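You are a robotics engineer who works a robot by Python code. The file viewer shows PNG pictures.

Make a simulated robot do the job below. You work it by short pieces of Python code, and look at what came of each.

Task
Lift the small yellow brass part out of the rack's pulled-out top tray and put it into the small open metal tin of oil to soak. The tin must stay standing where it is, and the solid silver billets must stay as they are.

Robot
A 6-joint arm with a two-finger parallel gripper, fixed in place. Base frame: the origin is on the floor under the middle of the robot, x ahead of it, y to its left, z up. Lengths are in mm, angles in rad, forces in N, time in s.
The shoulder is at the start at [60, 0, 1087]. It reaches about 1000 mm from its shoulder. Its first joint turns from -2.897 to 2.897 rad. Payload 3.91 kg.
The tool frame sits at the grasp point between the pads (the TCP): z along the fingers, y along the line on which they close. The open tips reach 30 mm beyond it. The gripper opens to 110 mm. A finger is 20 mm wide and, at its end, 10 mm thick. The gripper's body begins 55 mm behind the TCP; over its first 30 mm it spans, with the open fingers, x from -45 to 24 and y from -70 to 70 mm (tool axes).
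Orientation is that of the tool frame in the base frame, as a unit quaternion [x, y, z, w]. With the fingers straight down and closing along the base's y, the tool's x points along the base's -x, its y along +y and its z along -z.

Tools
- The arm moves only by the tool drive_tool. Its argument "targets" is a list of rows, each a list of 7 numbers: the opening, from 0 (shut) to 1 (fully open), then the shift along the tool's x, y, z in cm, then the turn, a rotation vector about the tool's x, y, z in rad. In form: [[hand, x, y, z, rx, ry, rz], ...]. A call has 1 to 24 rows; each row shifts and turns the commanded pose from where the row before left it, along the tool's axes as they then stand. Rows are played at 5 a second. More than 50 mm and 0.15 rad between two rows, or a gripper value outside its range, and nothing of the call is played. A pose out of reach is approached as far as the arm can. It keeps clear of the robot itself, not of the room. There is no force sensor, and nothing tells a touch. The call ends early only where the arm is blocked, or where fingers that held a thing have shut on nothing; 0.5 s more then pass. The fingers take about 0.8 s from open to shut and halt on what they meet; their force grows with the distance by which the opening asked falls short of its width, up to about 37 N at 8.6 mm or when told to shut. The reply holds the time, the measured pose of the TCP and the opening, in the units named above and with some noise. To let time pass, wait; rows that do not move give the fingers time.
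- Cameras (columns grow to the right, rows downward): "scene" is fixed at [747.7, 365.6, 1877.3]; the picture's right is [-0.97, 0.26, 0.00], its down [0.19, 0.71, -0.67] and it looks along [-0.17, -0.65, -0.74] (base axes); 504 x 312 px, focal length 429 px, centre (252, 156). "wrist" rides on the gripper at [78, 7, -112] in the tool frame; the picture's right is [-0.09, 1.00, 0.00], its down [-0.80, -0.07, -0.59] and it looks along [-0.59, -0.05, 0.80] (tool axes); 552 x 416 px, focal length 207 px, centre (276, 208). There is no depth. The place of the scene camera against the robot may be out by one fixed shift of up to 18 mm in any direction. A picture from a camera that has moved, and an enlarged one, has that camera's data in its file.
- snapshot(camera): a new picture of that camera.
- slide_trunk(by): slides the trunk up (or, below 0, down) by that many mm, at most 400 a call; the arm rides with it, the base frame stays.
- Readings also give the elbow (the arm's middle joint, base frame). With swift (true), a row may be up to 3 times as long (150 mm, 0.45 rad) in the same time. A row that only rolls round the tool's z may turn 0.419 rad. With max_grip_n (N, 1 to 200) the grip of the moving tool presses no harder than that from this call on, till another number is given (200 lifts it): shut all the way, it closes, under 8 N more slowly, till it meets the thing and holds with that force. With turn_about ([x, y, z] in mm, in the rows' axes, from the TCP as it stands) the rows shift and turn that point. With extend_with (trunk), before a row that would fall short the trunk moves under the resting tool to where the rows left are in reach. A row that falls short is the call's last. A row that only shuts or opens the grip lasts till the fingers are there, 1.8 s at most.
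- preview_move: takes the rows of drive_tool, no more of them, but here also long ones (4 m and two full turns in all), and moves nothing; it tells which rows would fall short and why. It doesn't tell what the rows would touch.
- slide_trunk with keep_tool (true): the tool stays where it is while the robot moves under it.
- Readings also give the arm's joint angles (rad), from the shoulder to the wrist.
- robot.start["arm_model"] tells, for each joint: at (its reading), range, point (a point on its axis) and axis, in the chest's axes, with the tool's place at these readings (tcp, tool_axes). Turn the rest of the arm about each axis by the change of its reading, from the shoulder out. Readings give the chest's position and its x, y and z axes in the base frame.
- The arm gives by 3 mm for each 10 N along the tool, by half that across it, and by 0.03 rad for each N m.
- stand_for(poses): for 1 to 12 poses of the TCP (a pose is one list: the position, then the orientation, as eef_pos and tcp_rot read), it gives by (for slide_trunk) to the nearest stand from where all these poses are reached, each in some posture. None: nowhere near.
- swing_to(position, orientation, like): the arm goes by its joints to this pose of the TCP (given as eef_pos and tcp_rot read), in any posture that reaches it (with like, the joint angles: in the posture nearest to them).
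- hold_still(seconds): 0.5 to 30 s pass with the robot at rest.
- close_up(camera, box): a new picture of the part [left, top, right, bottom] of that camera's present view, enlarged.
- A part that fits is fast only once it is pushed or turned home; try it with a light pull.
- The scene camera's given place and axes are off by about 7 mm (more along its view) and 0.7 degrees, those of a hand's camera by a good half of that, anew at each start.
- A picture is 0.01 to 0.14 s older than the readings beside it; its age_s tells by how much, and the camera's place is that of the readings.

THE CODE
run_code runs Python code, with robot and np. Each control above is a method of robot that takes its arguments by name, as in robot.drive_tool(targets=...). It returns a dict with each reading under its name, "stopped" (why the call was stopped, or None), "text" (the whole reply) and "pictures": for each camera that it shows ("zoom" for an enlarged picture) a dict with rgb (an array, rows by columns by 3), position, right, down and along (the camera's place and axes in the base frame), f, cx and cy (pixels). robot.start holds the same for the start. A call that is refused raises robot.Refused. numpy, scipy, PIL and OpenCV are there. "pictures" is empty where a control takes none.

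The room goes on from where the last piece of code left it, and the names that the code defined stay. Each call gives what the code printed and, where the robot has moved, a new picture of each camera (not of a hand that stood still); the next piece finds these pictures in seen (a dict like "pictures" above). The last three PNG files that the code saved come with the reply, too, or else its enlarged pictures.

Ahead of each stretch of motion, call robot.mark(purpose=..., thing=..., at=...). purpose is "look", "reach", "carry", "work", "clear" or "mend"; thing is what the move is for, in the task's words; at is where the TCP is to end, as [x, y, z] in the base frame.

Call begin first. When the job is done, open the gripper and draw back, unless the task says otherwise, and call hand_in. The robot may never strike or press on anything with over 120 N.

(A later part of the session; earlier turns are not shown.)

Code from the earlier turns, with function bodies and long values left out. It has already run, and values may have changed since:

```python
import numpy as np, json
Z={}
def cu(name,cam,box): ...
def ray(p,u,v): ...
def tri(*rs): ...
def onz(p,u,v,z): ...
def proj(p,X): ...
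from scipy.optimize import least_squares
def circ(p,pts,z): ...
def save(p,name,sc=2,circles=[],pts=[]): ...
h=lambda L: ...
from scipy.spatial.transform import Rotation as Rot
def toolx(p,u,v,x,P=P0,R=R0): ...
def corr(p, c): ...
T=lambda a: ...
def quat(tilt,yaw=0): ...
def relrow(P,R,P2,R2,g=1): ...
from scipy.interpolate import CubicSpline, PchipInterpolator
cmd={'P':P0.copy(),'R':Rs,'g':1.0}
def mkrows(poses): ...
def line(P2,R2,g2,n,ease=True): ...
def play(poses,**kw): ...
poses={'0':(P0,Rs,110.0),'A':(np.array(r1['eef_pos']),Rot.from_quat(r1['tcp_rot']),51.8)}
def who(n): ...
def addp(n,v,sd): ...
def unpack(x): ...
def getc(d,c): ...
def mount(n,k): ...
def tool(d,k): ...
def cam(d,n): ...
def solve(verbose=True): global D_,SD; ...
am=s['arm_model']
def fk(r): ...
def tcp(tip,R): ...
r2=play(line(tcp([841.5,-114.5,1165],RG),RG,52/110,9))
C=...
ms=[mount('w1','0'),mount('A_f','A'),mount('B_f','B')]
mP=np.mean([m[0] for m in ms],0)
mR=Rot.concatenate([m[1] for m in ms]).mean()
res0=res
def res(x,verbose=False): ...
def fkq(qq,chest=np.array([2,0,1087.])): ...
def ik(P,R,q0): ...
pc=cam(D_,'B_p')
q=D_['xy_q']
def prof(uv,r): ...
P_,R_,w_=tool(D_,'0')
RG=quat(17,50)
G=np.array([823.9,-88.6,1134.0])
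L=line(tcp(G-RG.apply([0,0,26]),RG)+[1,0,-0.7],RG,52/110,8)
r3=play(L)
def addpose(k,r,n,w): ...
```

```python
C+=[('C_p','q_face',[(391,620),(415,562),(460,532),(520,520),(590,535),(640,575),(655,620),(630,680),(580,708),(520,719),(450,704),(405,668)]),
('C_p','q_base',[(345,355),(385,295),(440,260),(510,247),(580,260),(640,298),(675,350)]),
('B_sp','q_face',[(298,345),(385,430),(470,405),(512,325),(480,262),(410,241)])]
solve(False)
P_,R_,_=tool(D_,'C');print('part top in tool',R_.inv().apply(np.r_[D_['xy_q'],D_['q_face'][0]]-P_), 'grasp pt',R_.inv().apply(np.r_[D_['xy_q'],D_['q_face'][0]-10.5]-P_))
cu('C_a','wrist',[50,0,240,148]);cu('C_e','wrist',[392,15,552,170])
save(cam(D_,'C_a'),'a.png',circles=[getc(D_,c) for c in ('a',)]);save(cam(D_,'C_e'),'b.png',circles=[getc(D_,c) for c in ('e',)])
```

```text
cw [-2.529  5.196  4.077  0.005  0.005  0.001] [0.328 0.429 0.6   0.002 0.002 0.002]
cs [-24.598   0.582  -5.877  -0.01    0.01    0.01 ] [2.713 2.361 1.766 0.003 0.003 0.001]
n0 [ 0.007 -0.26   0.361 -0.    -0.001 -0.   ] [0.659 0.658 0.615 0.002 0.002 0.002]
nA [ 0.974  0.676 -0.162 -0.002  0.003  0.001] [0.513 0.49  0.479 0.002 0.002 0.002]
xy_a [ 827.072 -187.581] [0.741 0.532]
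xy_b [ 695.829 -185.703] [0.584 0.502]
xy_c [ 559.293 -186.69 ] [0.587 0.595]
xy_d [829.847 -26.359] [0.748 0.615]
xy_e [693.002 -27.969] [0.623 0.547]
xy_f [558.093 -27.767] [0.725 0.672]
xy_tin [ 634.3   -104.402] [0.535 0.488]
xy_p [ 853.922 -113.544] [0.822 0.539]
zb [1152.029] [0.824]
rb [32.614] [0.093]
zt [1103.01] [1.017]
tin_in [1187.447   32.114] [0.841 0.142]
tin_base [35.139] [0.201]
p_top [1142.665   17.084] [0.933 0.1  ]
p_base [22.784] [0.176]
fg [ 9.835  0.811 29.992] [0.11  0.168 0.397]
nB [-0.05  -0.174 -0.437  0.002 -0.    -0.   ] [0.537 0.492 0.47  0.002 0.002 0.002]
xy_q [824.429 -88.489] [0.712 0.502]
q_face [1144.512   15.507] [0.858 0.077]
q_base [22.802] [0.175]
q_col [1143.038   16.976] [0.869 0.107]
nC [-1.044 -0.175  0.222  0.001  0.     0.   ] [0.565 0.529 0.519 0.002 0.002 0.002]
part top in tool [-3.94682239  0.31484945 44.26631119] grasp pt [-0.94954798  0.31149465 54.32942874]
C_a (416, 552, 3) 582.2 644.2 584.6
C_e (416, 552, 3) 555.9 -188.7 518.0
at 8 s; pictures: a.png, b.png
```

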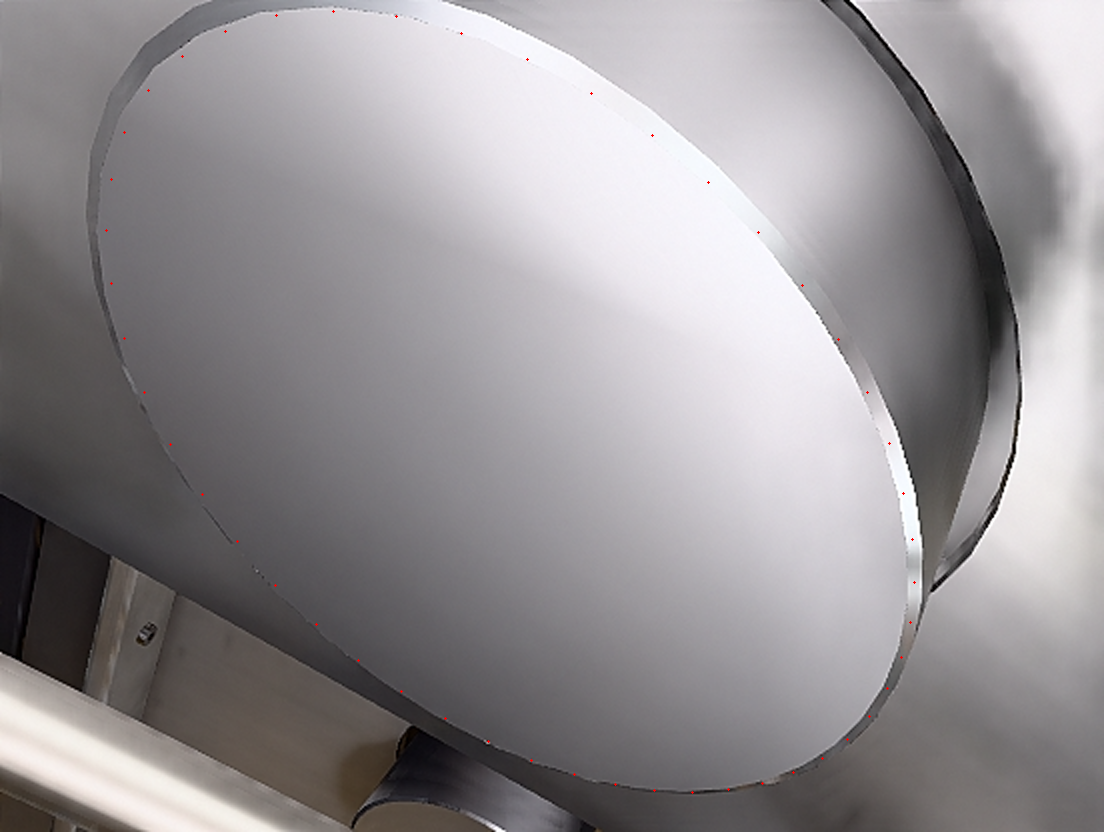

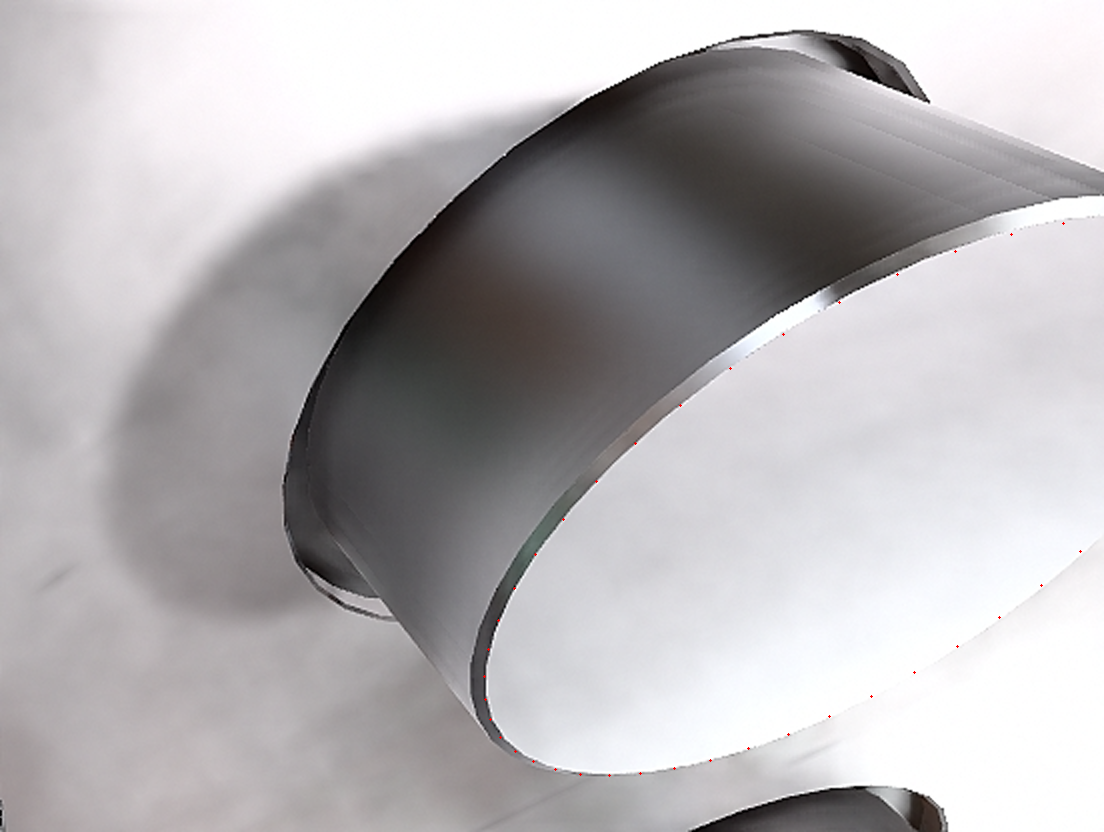

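```python
PG=cmd['P']+R_.apply([-1.6,0.3,24.6])
robot.mark(purpose='reach',thing='small yellow brass part',at=[float(v) for v in PG.round()])
L=line(PG,RG,48/110,4)+[(PG,RG,0.0)]
r4=play(L,max_grip_n=30)
cu('D_p','wrist',[205,110,360,225])
addpose('D',r4,'D_p',r4['gripper_width'])
cu('D_s','scene',[125,215,215,275])
save(cam(D_,'D_p'),'a.png',circles=[getc(D_,c) for c in ('q_face','q_base','d')])
save(cam(D_,'D_s'),'b.png',circles=[getc(D_,c) for c in ('q_face','q_base','d')])
```

```text
time_s: 10.3
eef_pos: [819.8, -94.4, 1162.8]
tcp_rot: [-0.418, 0.897, 0.061, 0.132]
gripper_width: 32.9
joint angles: [0.105, 1.126, 0.0, 0.147, 0.243, 1.7, -0.927]
elbow: [424.8, -35.4, 1317.1]
joints allow a turn about the tool's z of: [3.84, -2.094]
trunk travel left (down, up): [-502.0, 38.0]
chest position: [2.7, 0.5, 1086.3]
chest axes: [[1.0, 0.0, -0.0023], [0.0, 1.0, 0.0004], [0.0023, -0.0004, 1.0]]
stopped None err [ 0.2 -0.  -0.9] [-0.0044  0.0025 -0.0006]
D_p (416, 552, 3) 737.6 252.9 352.2
D [ 820.2  -94.2 1162.6] [ 819.6  -94.4 1163.7]
D_s (312, 504, 3) 2228.8 678.4 -306.8
at 10 s; pictures: scene, wrist, a.png, b.png
```

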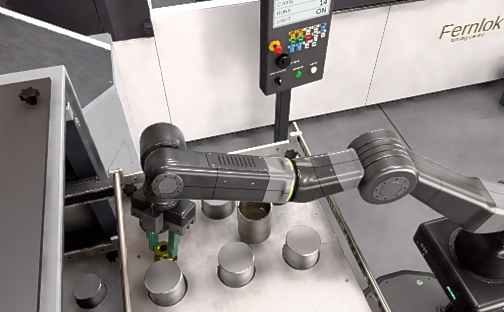

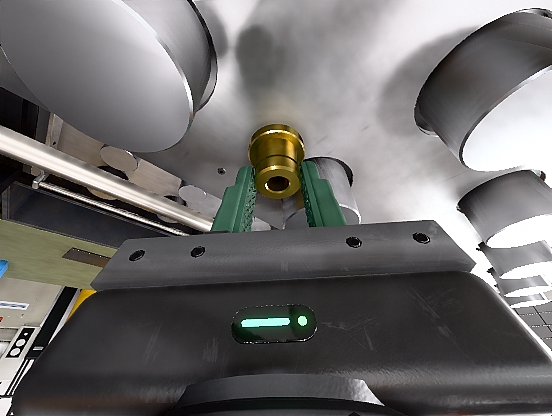

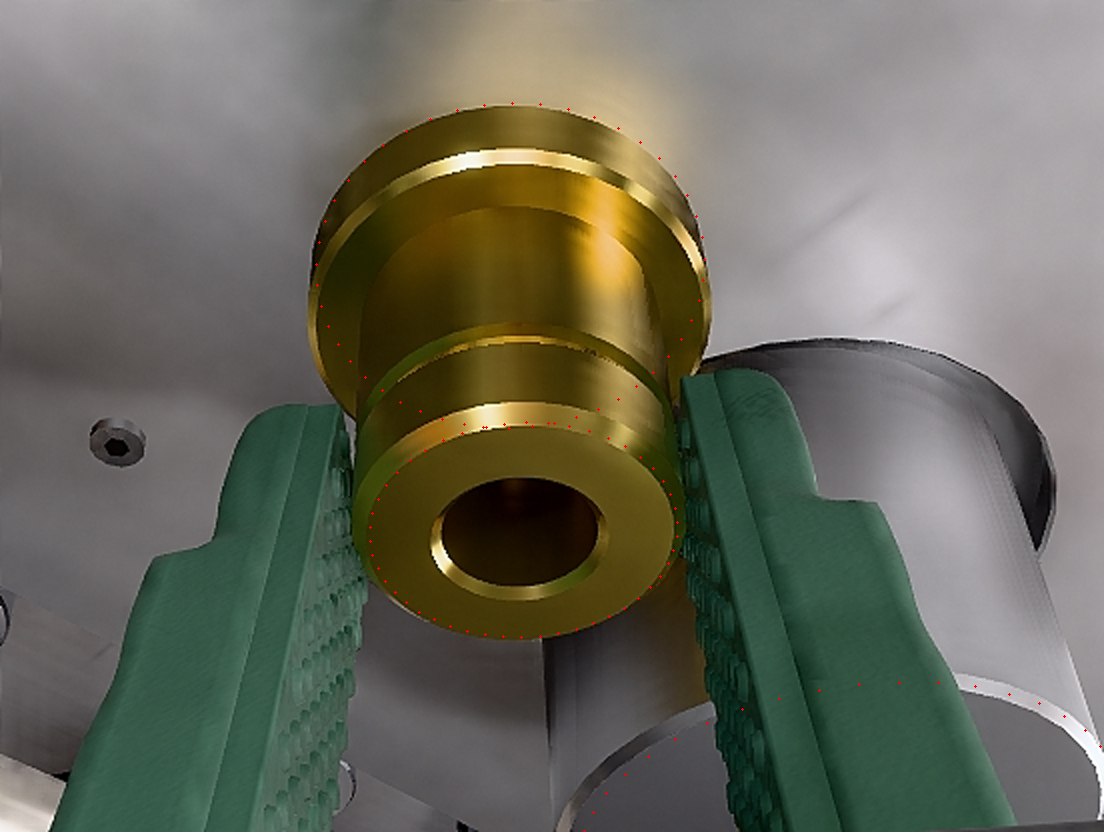

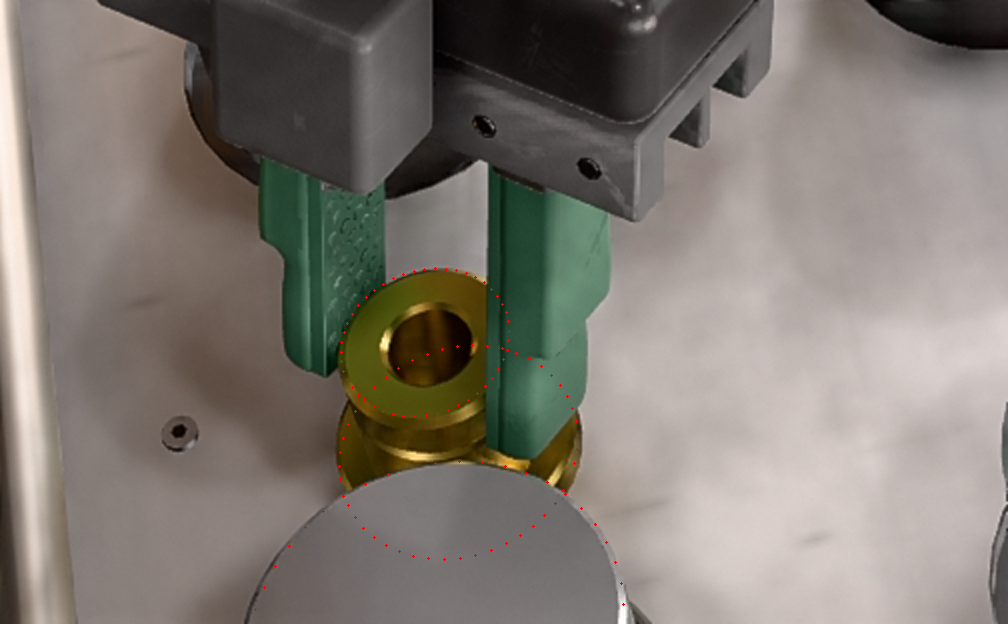

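```python
tipG=cmd['P']+RG.apply([0,0,30]);hdir=np.array([np.cos(np.radians(50)),np.sin(np.radians(50)),0])
TIN=np.r_[D_['xy_tin'],0]
end=TIN+1.0*hdir+[0,0,1234]
way=np.array([tipG,[821,-92.5,1151],[801,-98,1185],[760,-102,1222],[710,-104,1240],[665,-104,1240],end])
tl=np.array([17,17,17,15.5,11.5,7.5,5])
sl=np.r_[0,np.cumsum(np.linalg.norm(np.diff(way,axis=0),axis=1))];sl/=sl[-1]
fP=PchipInterpolator(sl,way);fT=PchipInterpolator(sl,tl)
L=[]
for i in range(1,14):
    u=i/13;u=min(1,0.3*u+0.7*(3*u*u-2*u**3));R=quat(float(fT(u)),50);L.append((tcp(fP(u),R),R,0.0))
el=[float(ik(P,R,r4['joint angles'])[0][3]) for P,R,_ in L];print(el)
pv=robot.preview_move(targets=mkrows(L));print(pv['text'])
if min(el)>0.06 and 'every row' in pv['text']:
    robot.mark(purpose='carry',thing='small yellow brass part',at=[633,-105,1196])
    r5=play(L)
    cu('E_p','wrist',[195,75,365,205]);addpose('E',r5,'E_p',r5['gripper_width'])
    cu('E_s','scene',[195,160,315,250])
    save(cam(D_,'E_p'),'a.png',circles=[getc(D_,c) for c in ('tin_in','tin_base')])
    save(cam(D_,'E_s'),'b.png',circles=[getc(D_,c) for c in ('tin_in','tin_base')])
```

```text
[0.13, 0.114, 0.127, 0.168, 0.223, 0.297, 0.381, 0.469, 0.568, 0.653, 0.721, 0.778, 0.813]
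every row is in reach
time_s: 13.2
eef_pos: [631.9, -103.6, 1262.5]
tcp_rot: [-0.421, 0.906, 0.019, 0.04]
gripper_width: 32.9
joint angles: [0.094, 0.604, 0.0, 0.824, 0.075, 1.663, -0.956]
elbow: [262.3, -20.6, 1468.6]
joints allow a turn about the tool's z of: [3.84, -1.92]
trunk travel left (down, up): [-502.0, 38.0]
chest position: [2.0, -0.3, 1087.3]
chest axes: [[1.0, 0.0, -0.0015], [0.0, 1.0, 0.0003], [0.0015, -0.0003, 1.0]]
stopped None err [-1.4  2.  -1.4] [ 0.0015 -0.0003 -0.0026]
E_p (416, 552, 3) 662.8 263.2 425.6
E [ 631.8 -103.8 1261.4] [ 633.3 -105.6 1263.9]
E_s (312, 504, 3) 1485.8 241.6 -13.9
at 13 s; pictures: scene, wrist, a.png, b.png
```

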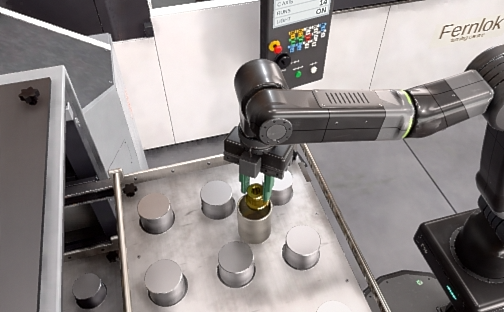

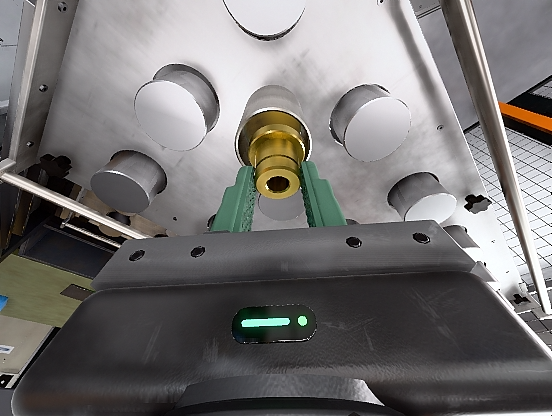

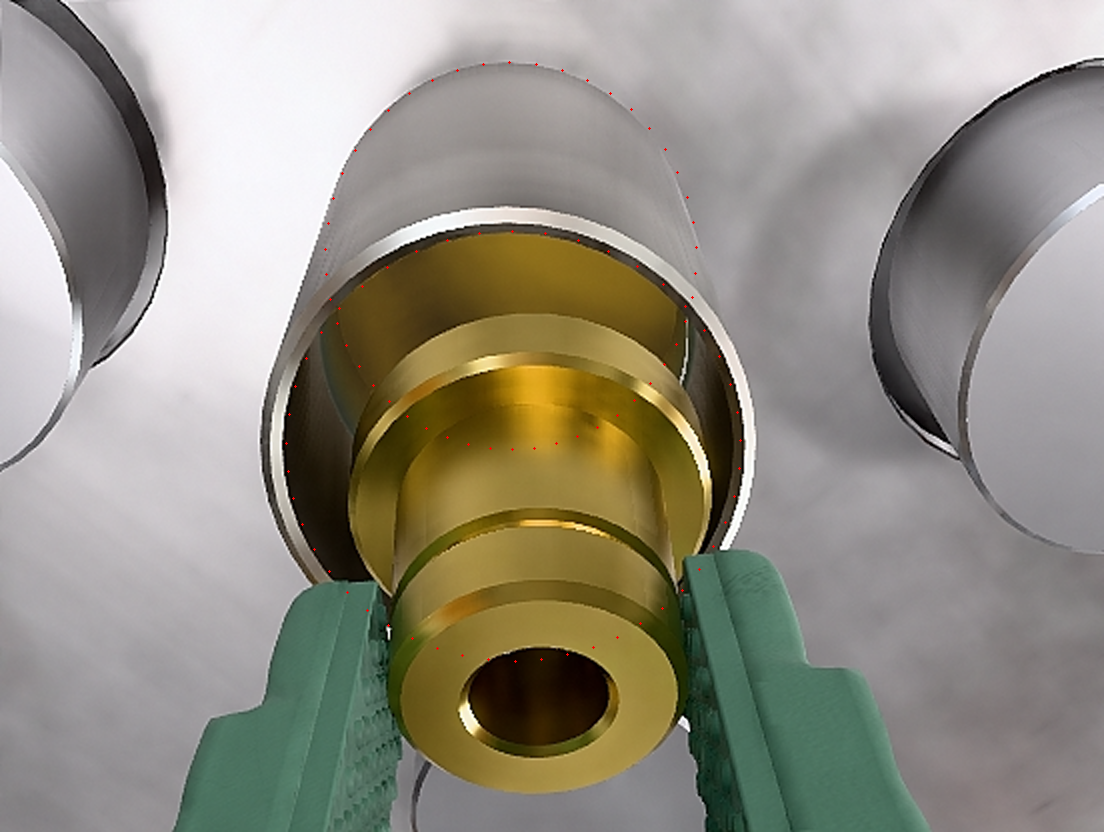

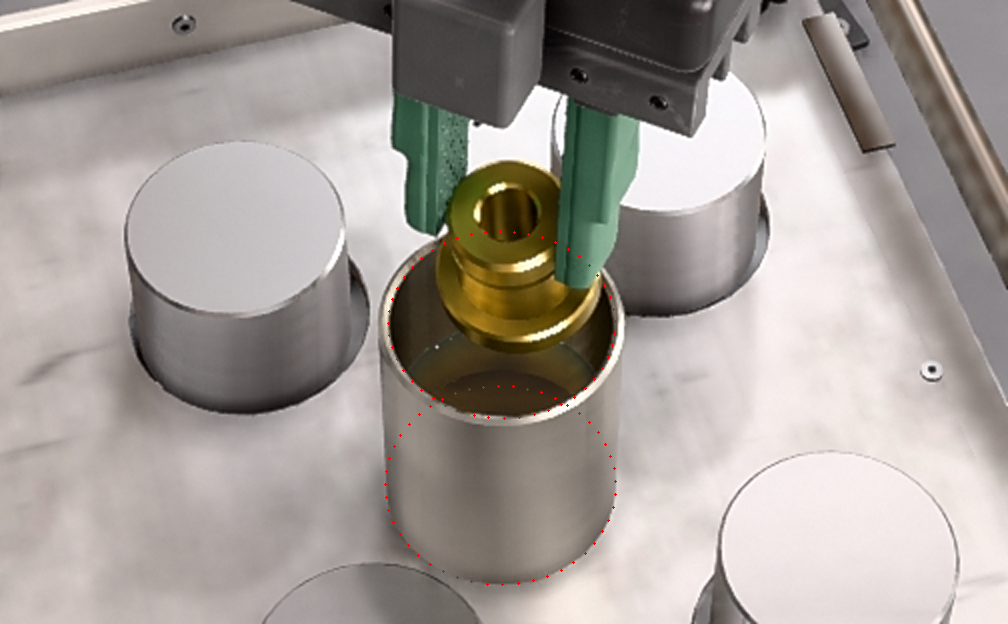

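```python
# use the innermost edge of the rim throughout
C=[c for c in C if c[1]!='tin_in']
C+=[('A_tin','tin_in',[(285,520),(400,276),(560,213),(690,249),(812,480),(775,630),(670,742),(540,781),(400,742),(310,630)]),
('tin6','tin_in',[(333,195),(500,333),(668,190),(500,56)]),
('E_p','tin_in',[(283,450),(294,378),(345,298),(420,250),(510,232),(600,247),(670,287),(722,355),(742,440),(733,510),(293,515),(316,560)]),
('E_p','tin_base',[(350,155),(410,90),(510,62),(600,90),(655,140)])]
solve(False)
P_,R_,_=tool(D_,'E');tipE=P_+R_.apply([0,0,30]);TIN=np.r_[D_['xy_tin'],D_['tin_in'][0]]
ldir=np.cross([0,0,1],hdir)
hl=lambda X:np.array([(X-TIN)@hdir,(X-TIN)@ldir,(X-TIN)[2]]).round(1)
print('tip rel tin',hl(tipE),'actual-cmd',(P_-cmd['P']).round(1))
PD,RD,_=tool(D_,'D')
pb=RD.inv().apply(np.r_[D_['xy_q'],D_['zt'][0]]-PD);print('part base in tool',pb,'rel tin',hl(P_+R_.apply(pb)))
pc=cam(D_,'A_tin')
for nm,uv in (('oil',(520,637)),('floor',(505,576))):
    print(nm,[(z,round(float(np.linalg.norm(onz(pc,uv[0]/2,uv[1]/2,z)[:2]-TIN[:2])),1)) for z in range(1105,1150,5)])
pc=cam(D_,'E_p')
print([toolx(pc,u/2,v/2,9.0,P_,R_.as_matrix()) for u,v in [(280,630),(265,700),(210,719),(782,585),(805,658),(860,672)]])
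```

```text
cw [-2.665  5.216  4.048  0.005  0.005  0.002] [0.319 0.402 0.588 0.002 0.002 0.002]
cs [-23.636   0.101  -5.677  -0.01    0.009   0.011] [2.64  2.324 1.753 0.003 0.003 0.001]
n0 [-0.005 -0.415  0.461 -0.001 -0.001 -0.001] [0.641 0.665 0.62  0.002 0.002 0.002]
nA [ 0.511  0.521  0.224 -0.002  0.002  0.001] [0.427 0.439 0.454 0.002 0.002 0.002]
xy_a [ 827.054 -187.735] [0.707 0.508]
xy_b [ 695.619 -185.878] [0.528 0.453]
xy_c [ 559.251 -186.849] [0.535 0.56 ]
xy_d [829.723 -26.53 ] [0.712 0.602]
xy_e [692.738 -28.085] [0.557 0.507]
xy_f [558.024 -27.965] [0.676 0.646]
xy_tin [ 634.287 -104.601] [0.459 0.426]
xy_p [ 853.76  -113.648] [0.783 0.516]
zb [1152.395] [0.808]
rb [32.627] [0.093]
zt [1103.557] [0.994]
tin_in [1187.975   32.006] [0.795 0.122]
tin_base [35.174] [0.188]
p_top [1143.213   17.088] [0.912 0.1  ]
p_base [22.767] [0.176]
fg [ 9.842  0.817 29.992] [0.11  0.166 0.396]
nB [-0.095 -0.303 -0.113  0.001 -0.     0.   ] [0.504 0.478 0.449 0.002 0.002 0.002]
xy_q [824.267 -88.672] [0.672 0.485]
q_face [1144.969   15.492] [0.844 0.077]
q_base [22.783] [0.175]
q_col [1143.498   16.959] [0.855 0.107]
nC [-1.052 -0.18   0.417  0.001  0.     0.   ] [0.529 0.51  0.522 0.002 0.002 0.002]
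nD [-0. -0.  0. -0.  0.  0.] [0.7   0.7   0.7   0.002 0.002 0.002]
nE [ 0.399  0.407 -1.309 -0.     0.002  0.   ] [0.44  0.455 0.73  0.002 0.002 0.002]
tip rel tin [ 2.2  2.4 42.2] actual-cmd [-1.   2.2 -3.8]
part base in tool [10.32426322  0.33011583 58.53088655] rel tin [-5.6  2.9 12.9]
oil [(1105, 46.2), (1110, 44.1), (1115, 42.1), (1120, 40.0), (1125, 38.0), (1130, 36.0), (1135, 33.9), (1140, 31.9), (1145, 29.9)]
floor [(1105, 35.6), (1110, 33.8), (1115, 31.9), (1120, 30.1), (1125, 28.2), (1130, 26.4), (1135, 24.6), (1140, 22.8), (1145, 21.0)]
[array([  9. , -27.7,  21. ]), array([  9. , -26.9,   5.5]), array([  9. , -32. ,   2.5]), array([ 9. , 27.3, 22.2]), array([ 9. , 26.9,  5.5]), array([ 9. , 31.5,  1.9])]
at 13 s; pictures: none, as the robot has not moved
```

```python
RT=cmd['R']
tgt=TIN+0.9*hdir+[0,0,4]
robot.mark(purpose='carry',thing='small yellow brass part',at=[633,-106,1197])
dP=tgt-tipE;Pc=cmd['P'].copy()
L=[(Pc+dP*np.array([a,a,b]),RT,0.0) for a,b in ((.4,.15),(.85,.42),(1,.7),(1,.9),(1,1))]
r6=play(L)
cu('F_p','wrist',[195,95,365,225]);addpose('F',r6,'F_p',r6['gripper_width'])
cu('F_s','scene',[210,180,300,245])
save(cam(D_,'F_p'),'a.png',circles=[getc(D_,c) for c in ('tin_in','tin_base')])
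save(cam(D_,'F_s'),'b.png',circles=[getc(D_,c) for c in ('tin_in','tin_base')])
```

```text
time_s: 14.6
eef_pos: [634.4, -108.7, 1224.9]
tcp_rot: [-0.421, 0.906, 0.017, 0.037]
gripper_width: 32.9
joint angles: [0.098, 0.618, 0.0, 0.904, 0.066, 1.573, -0.967]
elbow: [265.7, -22.0, 1465.3]
joints allow a turn about the tool's z of: [3.84, -1.92]
trunk travel left (down, up): [-502.0, 38.0]
chest position: [2.0, -0.3, 1087.3]
chest axes: [[1.0, 0.0, -0.0016], [0.0, 1.0, 0.0003], [0.0016, -0.0003, 1.0]]
stopped None err [ 0.1 -0.5 -0.8] [-0.0047  0.0035 -0.0027]
F_p (416, 552, 3) 662.8 263.2 361.6
F [ 634.1 -108.3 1224.7] [ 634.3 -108.2 1225.7]
F_s (312, 504, 3) 2057.3 237.6 -115.2
at 15 s; pictures: scene, wrist, a.png, b.png
```

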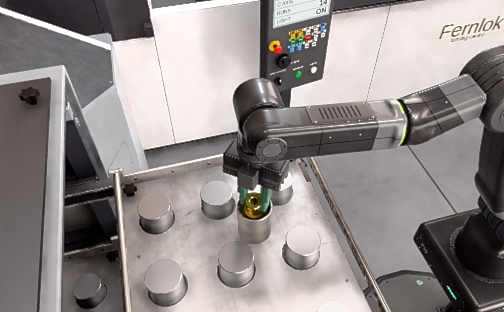

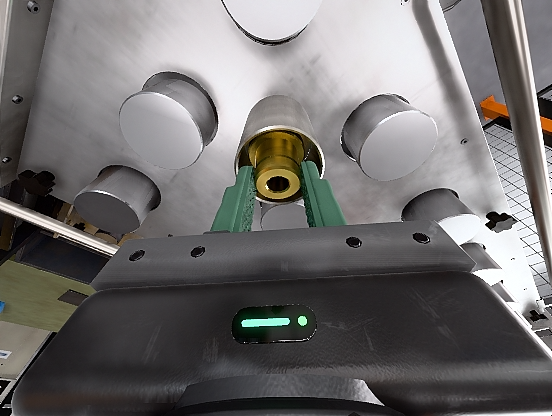

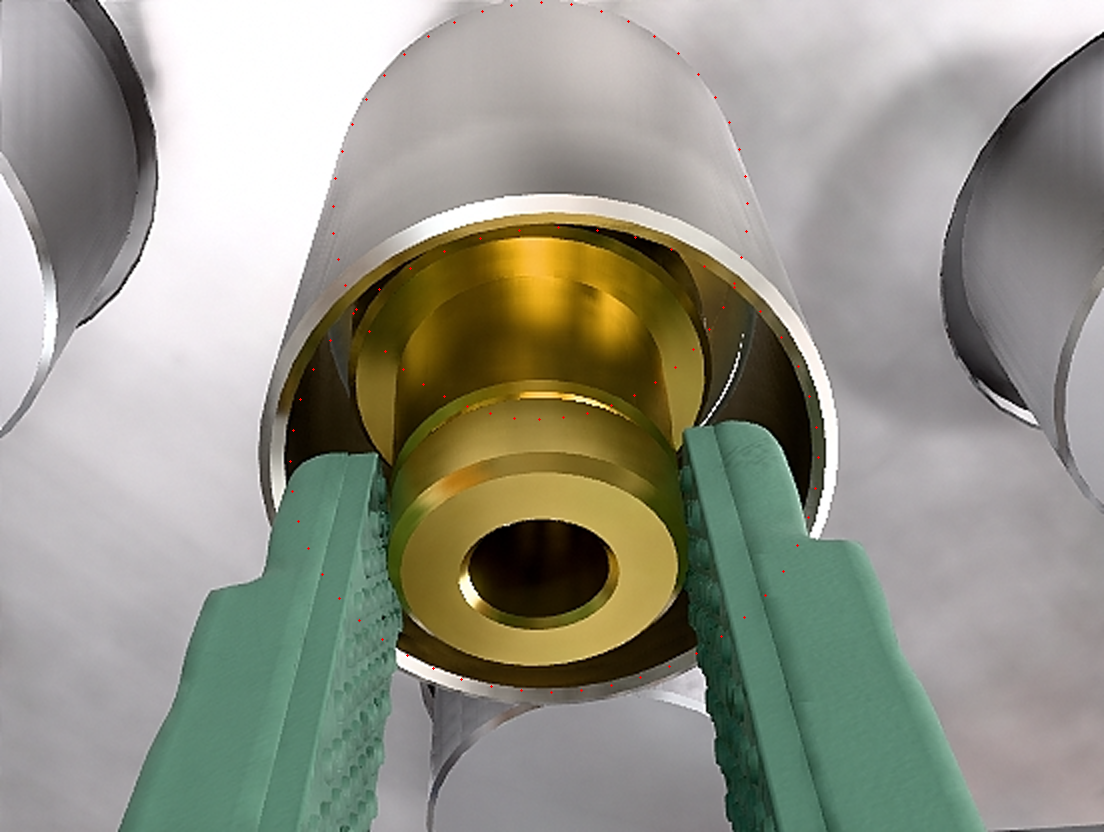

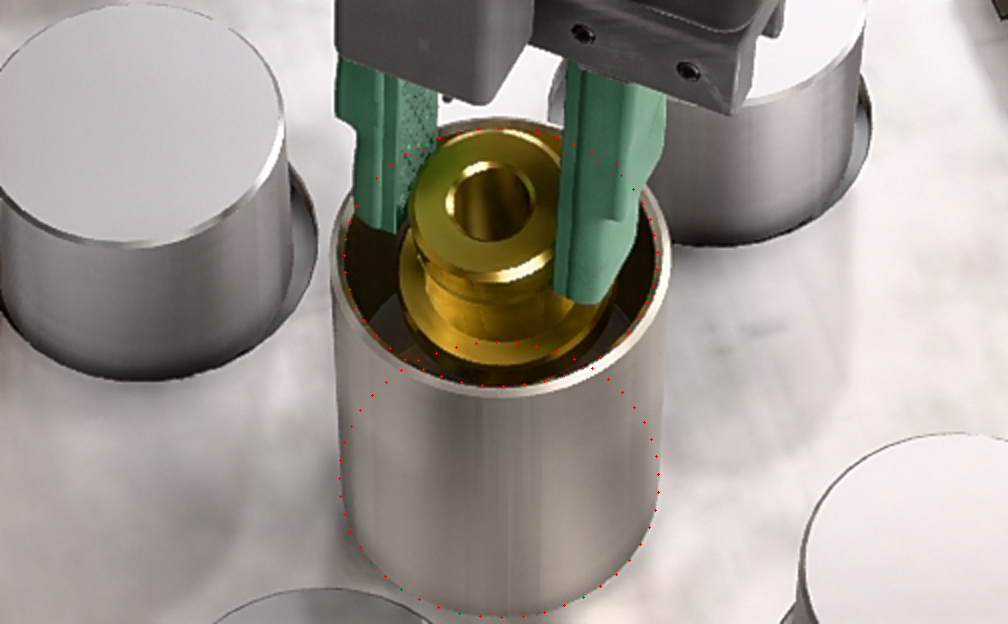

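```python
C+=[('F_p','tin_in',[(286,445),(305,370),(355,305),(440,246),(540,225),(640,237),(720,281),(780,350),(811,440),(807,500),(430,659),(545,687),(650,661)]),
('F_p','tin_base',[(350,118),(400,52),(470,10),(610,13),(680,58),(720,112)])]
solve(False)
P_,R_,_=tool(D_,'F');tipF=P_+R_.apply([0,0,30]);TIN=np.r_[D_['xy_tin'],D_['tin_in'][0]]
print('tip rel tin',hl(tipF),'actual-cmd',(P_-cmd['P']).round(1),'part base',hl(P_+R_.apply(pb)))
print([hl(P_+R_.apply([x,y,z])) for x in (-10,10) for y in (-27.5,27.5) for z in (30,5)])
save(cam(D_,'F_s'),'b.png',circles=[getc(D_,c) for c in ('tin_in',)],pts=[P_+R_.apply([-9.8,y,z]) for y,z in ((-17.2,30),(17.2,30),(-32,2),(32,2))])
```

```text
cw [-2.674  5.128  3.968  0.005  0.005  0.002] [0.305 0.394 0.581 0.002 0.002 0.001]
cs [-23.665   0.583  -5.591  -0.01    0.009   0.011] [2.616 2.29  1.736 0.003 0.003 0.001]
n0 [ 0.006 -0.461  0.291 -0.001 -0.001 -0.001] [0.633 0.664 0.596 0.002 0.002 0.002]
nA [ 0.606  0.404 -0.048 -0.002  0.002  0.001] [0.4   0.408 0.431 0.002 0.002 0.002]
xy_a [ 827.177 -187.819] [0.687 0.493]
xy_b [ 695.714 -185.976] [0.502 0.421]
xy_c [ 559.373 -186.934] [0.509 0.538]
xy_d [829.832 -26.551] [0.693 0.595]
xy_e [692.791 -28.205] [0.528 0.485]
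xy_f [558.155 -28.002] [0.653 0.63 ]
xy_tin [ 634.406 -104.735] [0.421 0.386]
xy_p [ 853.884 -113.722] [0.762 0.503]
zb [1152.222] [0.799]
rb [32.635] [0.092]
zt [1103.355] [0.979]
tin_in [1187.628   31.968] [0.761 0.114]
tin_base [35.196] [0.178]
p_top [1143.034   17.092] [0.902 0.1  ]
p_base [22.754] [0.175]
fg [ 9.85   0.835 30.002] [0.11  0.164 0.396]
nB [ 0.029 -0.353 -0.274  0.001 -0.     0.   ] [0.486 0.47  0.437 0.002 0.002 0.002]
xy_q [824.375 -88.716] [0.652 0.476]
q_face [1144.81   15.5 ] [0.836 0.077]
q_base [22.773] [0.174]
q_col [1143.338   16.967] [0.847 0.107]
nC [-0.971 -0.251  0.297  0.001  0.     0.   ] [0.505 0.499 0.509 0.002 0.002 0.002]
nD [ 0. -0.  0. -0. -0.  0.] [0.7   0.7   0.7   0.002 0.002 0.002]
nE [ 0.532  0.319 -1.679 -0.     0.002  0.   ] [0.414 0.407 0.767 0.002 0.002 0.002]
nF [-0.381  0.345  0.989  0.001 -0.     0.   ] [0.385 0.398 0.566 0.002 0.002 0.002]
tip rel tin [-0.4 -1.5  8.1] actual-cmd [-0.6  0.3 -0. ] part base [ -8.4  -1.1 -21.1]
[array([  9.4, -29. ,   8.9]), array([  7.4, -29. ,  33.8]), array([ 9.6, 26. ,  9. ]), array([ 7.6, 26. , 33.9]), array([-10.5, -28.9,   7.3]), array([-12.5, -29. ,  32.2]), array([-10.3,  26.1,   7.3]), array([-12.3,  26. ,  32.3])]
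at 15 s; pictures: b.png
```

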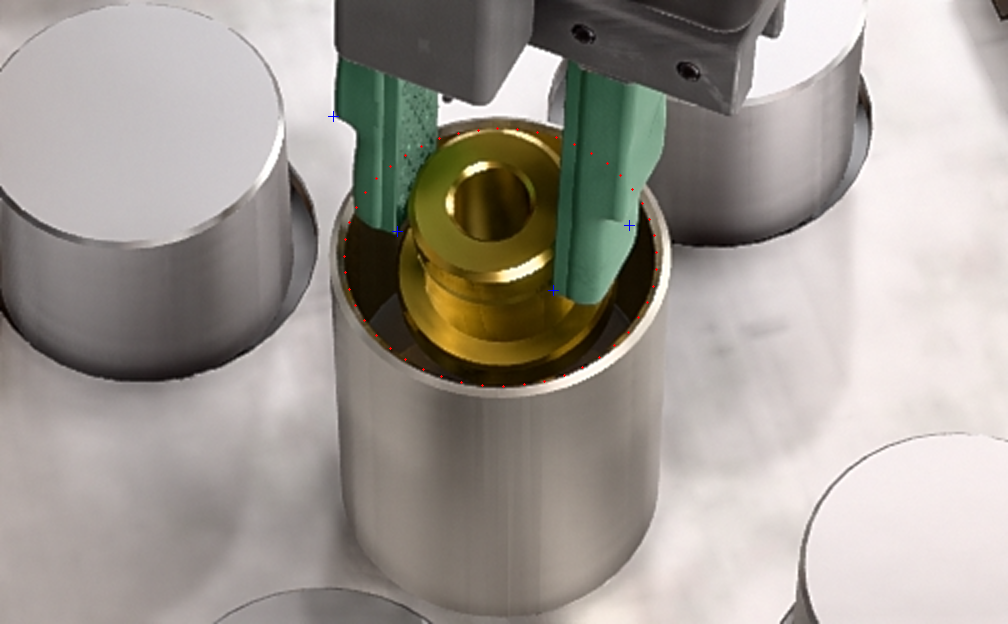

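```python
dP=TIN+1.4*hdir+[0,0,-20.5]-tipF;Pc=cmd['P'].copy();print(dP)
robot.mark(purpose='carry',thing='small yellow brass part',at=[float(v) for v in (Pc+dP).round()])
L=[(Pc+dP*np.array([a,a,b]),RT,0.0) for a,b in ((.7,.1),(1,.3),(1,.53),(1,.75),(1,.91),(1,1))]
r7=play(L)
cu('G_p','wrist',[195,105,365,235]);addpose('G',r7,'G_p',r7['gripper_width'])
cu('G_s','scene',[210,180,300,245])
save(cam(D_,'G_p'),'a.png',circles=[getc(D_,c) for c in ('tin_in','tin_base')])
save(cam(D_,'G_s'),'b.png',circles=[getc(D_,c) for c in ('tin_in','tin_base')])
```

```text
[  0.05109011   2.35199218 -28.63590696]
time_s: 16.1
eef_pos: [633.4, -106.6, 1196.1]
tcp_rot: [-0.421, 0.906, 0.017, 0.038]
gripper_width: 32.9
joint angles: [0.094, 0.625, 0.0, 0.972, 0.066, 1.497, -0.967]
elbow: [269.7, -22.2, 1465.6]
joints allow a turn about the tool's z of: [3.84, -1.92]
trunk travel left (down, up): [-502.0, 38.0]
chest position: [2.0, -0.4, 1087.3]
chest axes: [[1.0, 0.0, -0.0016], [0.0, 1.0, 0.0004], [0.0016, -0.0004, 1.0]]
stopped None err [-0.9 -0.7 -0.9] [-0.0038  0.0017 -0.0027]
G_p (416, 552, 3) 662.8 263.2 329.6
G [ 633.3 -105.3 1196.3] [ 634.3 -105.9 1197. ]
G_s (312, 504, 3) 2057.3 237.6 -115.2
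at 16 s; pictures: scene, wrist, a.png, b.png
```

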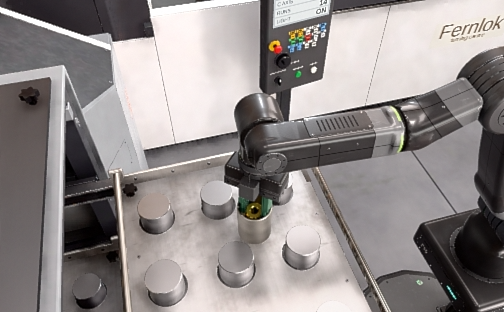

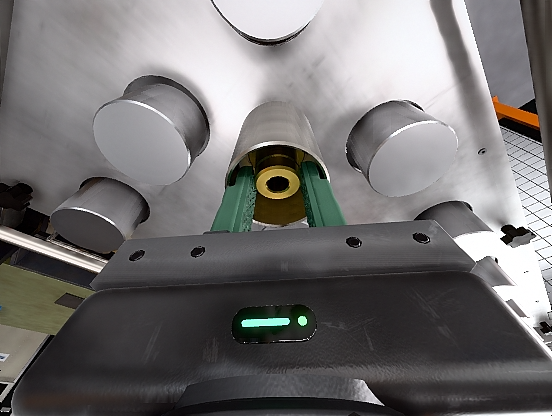

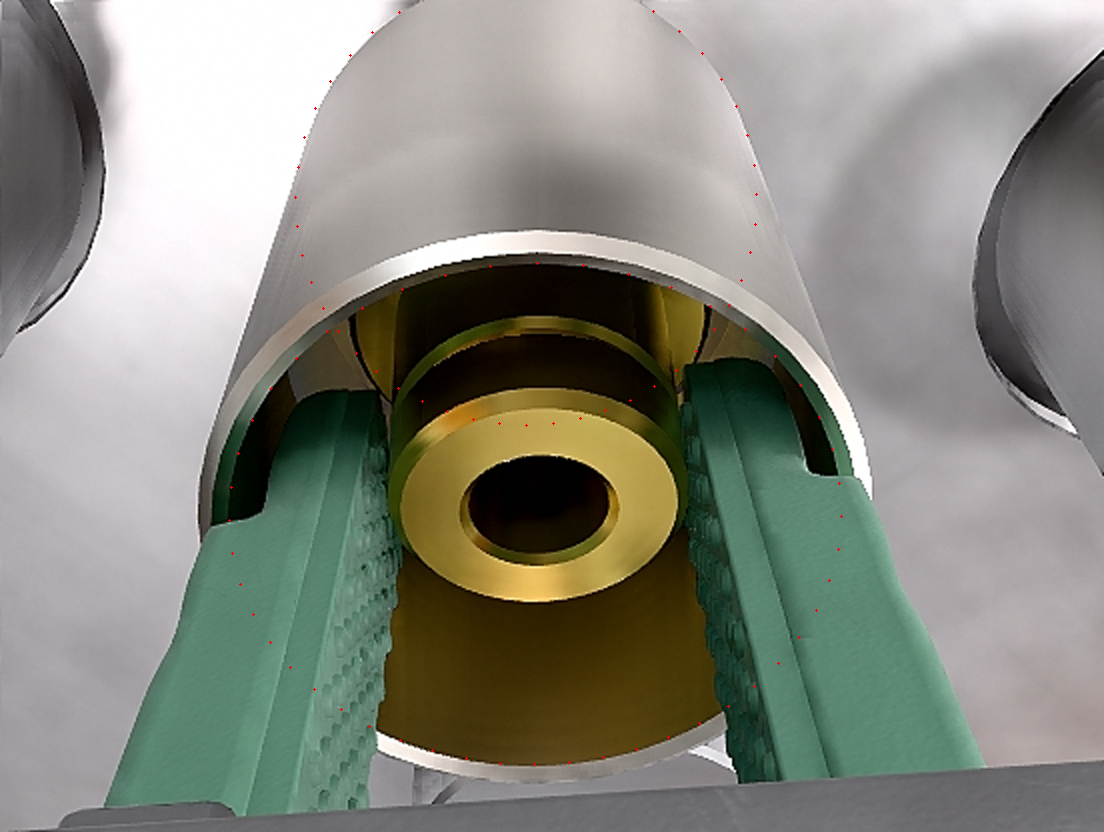

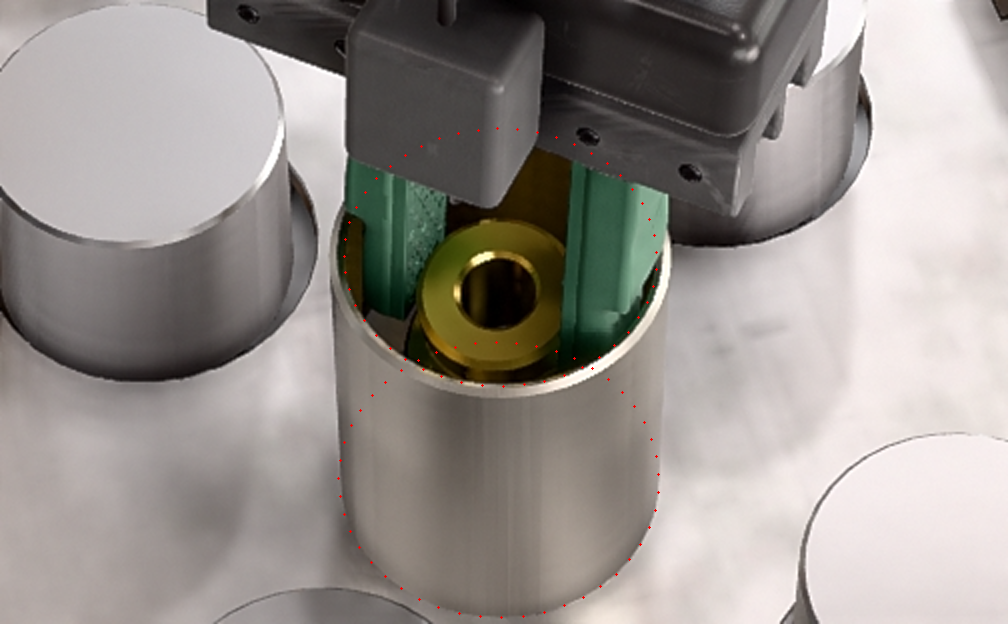

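```python
robot.mark(purpose='clear',thing='small yellow brass part',at=[float(v) for v in cmd['P'].round()])
r8=play([(cmd['P'],RT,36.5/110)])
cu('H_p','wrist',[195,105,365,235]);addpose('H',r8,'H_p',r8['gripper_width'])
cu('H_s','scene',[210,180,300,245])
save(cam(D_,'H_p'),'a.png',circles=[getc(D_,c) for c in ('tin_in','tin_base')])
save(cam(D_,'H_s'),'b.png',circles=[getc(D_,c) for c in ('tin_in','tin_base')])
```

```text
time_s: 17.0
eef_pos: [633.0, -106.4, 1196.1]
tcp_rot: [-0.421, 0.906, 0.017, 0.038]
gripper_width: 36.5
joint angles: [0.094, 0.625, 0.0, 0.972, 0.066, 1.497, -0.967]
elbow: [269.7, -22.2, 1465.6]
joints allow a turn about the tool's z of: [3.84, -1.92]
trunk travel left (down, up): [-502.0, 38.0]
chest position: [1.8, -0.3, 1087.3]
chest axes: [[1.0, 0.0, -0.0014], [0.0, 1.0, 0.0003], [0.0014, -0.0003, 1.0]]
stopped None err [-1.3 -0.5 -0.9] [-0.0038  0.0017 -0.0027]
H_p (416, 552, 3) 662.8 263.2 329.6
H [ 633.  -105.1 1196.3] [ 634.3 -105.9 1197. ]
H_s (312, 504, 3) 2057.3 237.6 -115.2
at 17 s; pictures: scene, wrist, a.png, b.png
```

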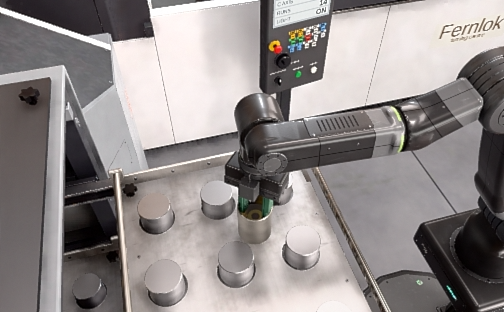

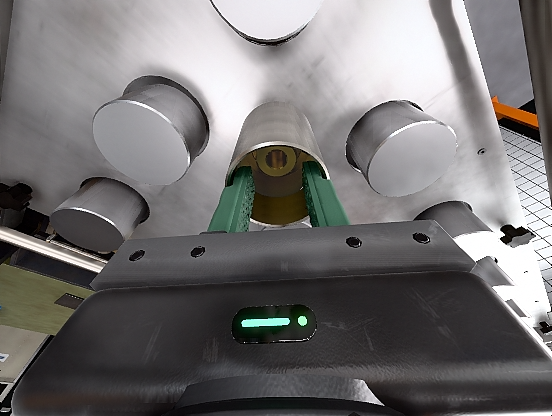

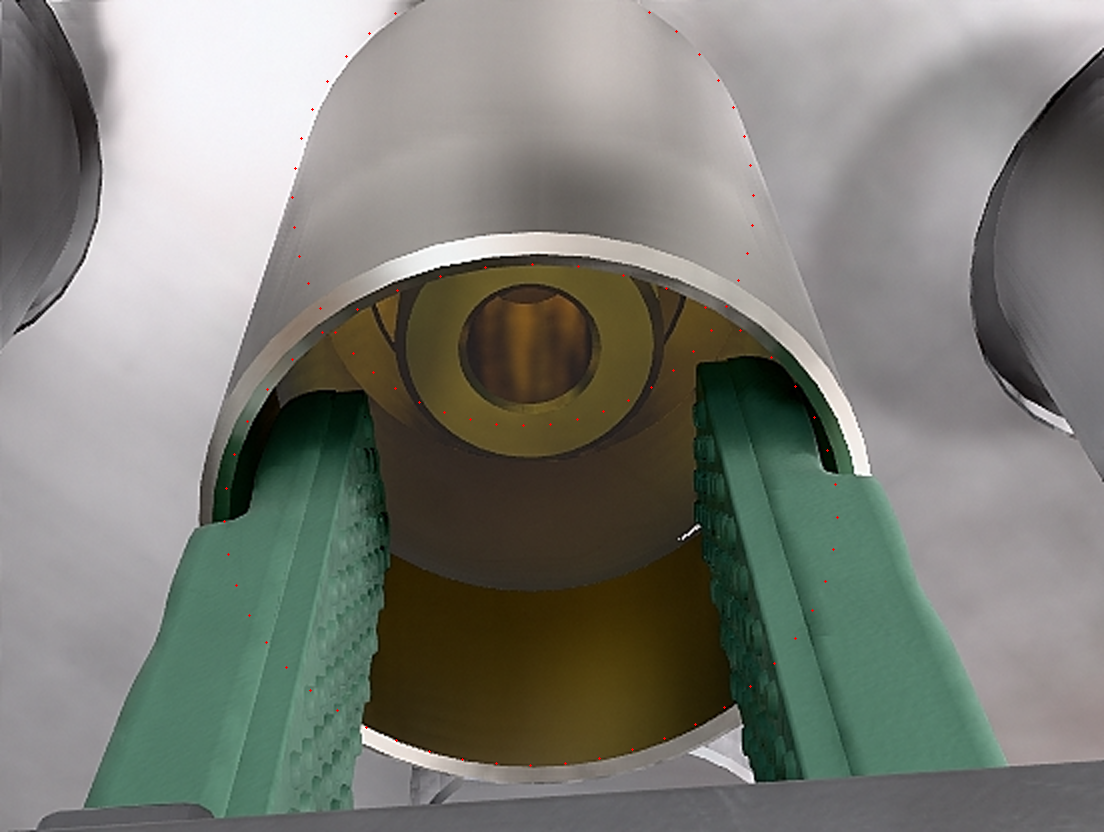

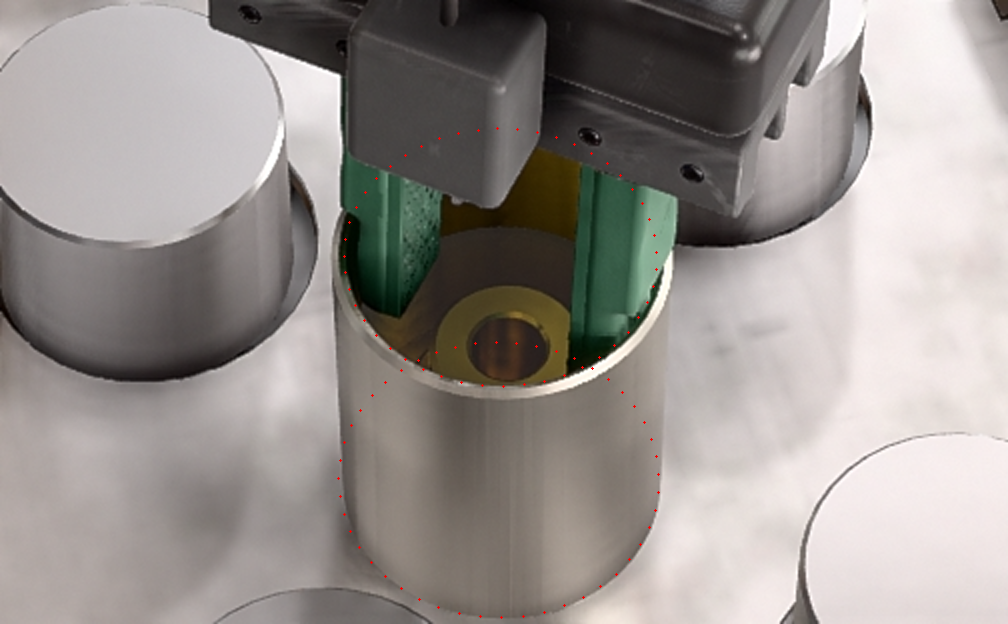

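```python
Pc=cmd['P'].copy();g0=36.5/110
L=[(Pc+d,RT,g) for d,g in (([0,0,4],g0),([0,0,13],g0),([0,0,26],g0),([0,0,45],g0),([-3,0,72],g0),([-10,0,102],.6),([-18,0,128],.85),([-23,0,144],1.0),([-25,0,150],1.0))]
robot.mark(purpose='clear',thing='small open metal tin of oil',at=[float(v) for v in L[-1][0].round()])
r9=play(L)
cu('I_p','wrist',[215,70,335,160]);addpose('I',r9,'I_p',r9['gripper_width'])
cu('I_t','scene',[110,150,350,312]);cu('I_s','scene',[210,188,300,248])
save(Z['I_p'],'a.png')
save(cam(D_,'I_t'),'b.png',circles=[getc(D_,c) for c in ('tin_in','a','b','c','d','e','f')])
save(cam(D_,'I_s'),'c.png',circles=[getc(D_,c) for c in ('tin_in',)])
```

```text
time_s: 19.4
eef_pos: [612.3, -103.8, 1342.8]
tcp_rot: [-0.421, 0.906, 0.016, 0.039]
gripper_width: 110.2
joint angles: [0.094, 0.572, 0.0, 0.646, 0.07, 1.873, -0.942]
elbow: [249.6, -16.6, 1476.2]
joints allow a turn about the tool's z of: [3.84, -1.92]
trunk travel left (down, up): [-502.0, 38.0]
chest position: [1.7, -0.3, 1087.3]
chest axes: [[1.0, 0.0, -0.0013], [0.0, 1.0, 0.0003], [0.0013, -0.0003, 1.0]]
stopped None err [ 3.   2.1 -4.2] [-0.0048 -0.001  -0.0028]
I_p (416, 552, 3) 952.8 280.6 635.8
I [ 611.7 -104.1 1343. ] [ 609.3 -105.9 1347. ]
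I_t (312, 504, 3) 825.5 294.4 11.6
I_s (312, 504, 3) 2228.8 236.4 -166.4
at 19 s; pictures: scene, wrist, a.png, b.png, c.png
```

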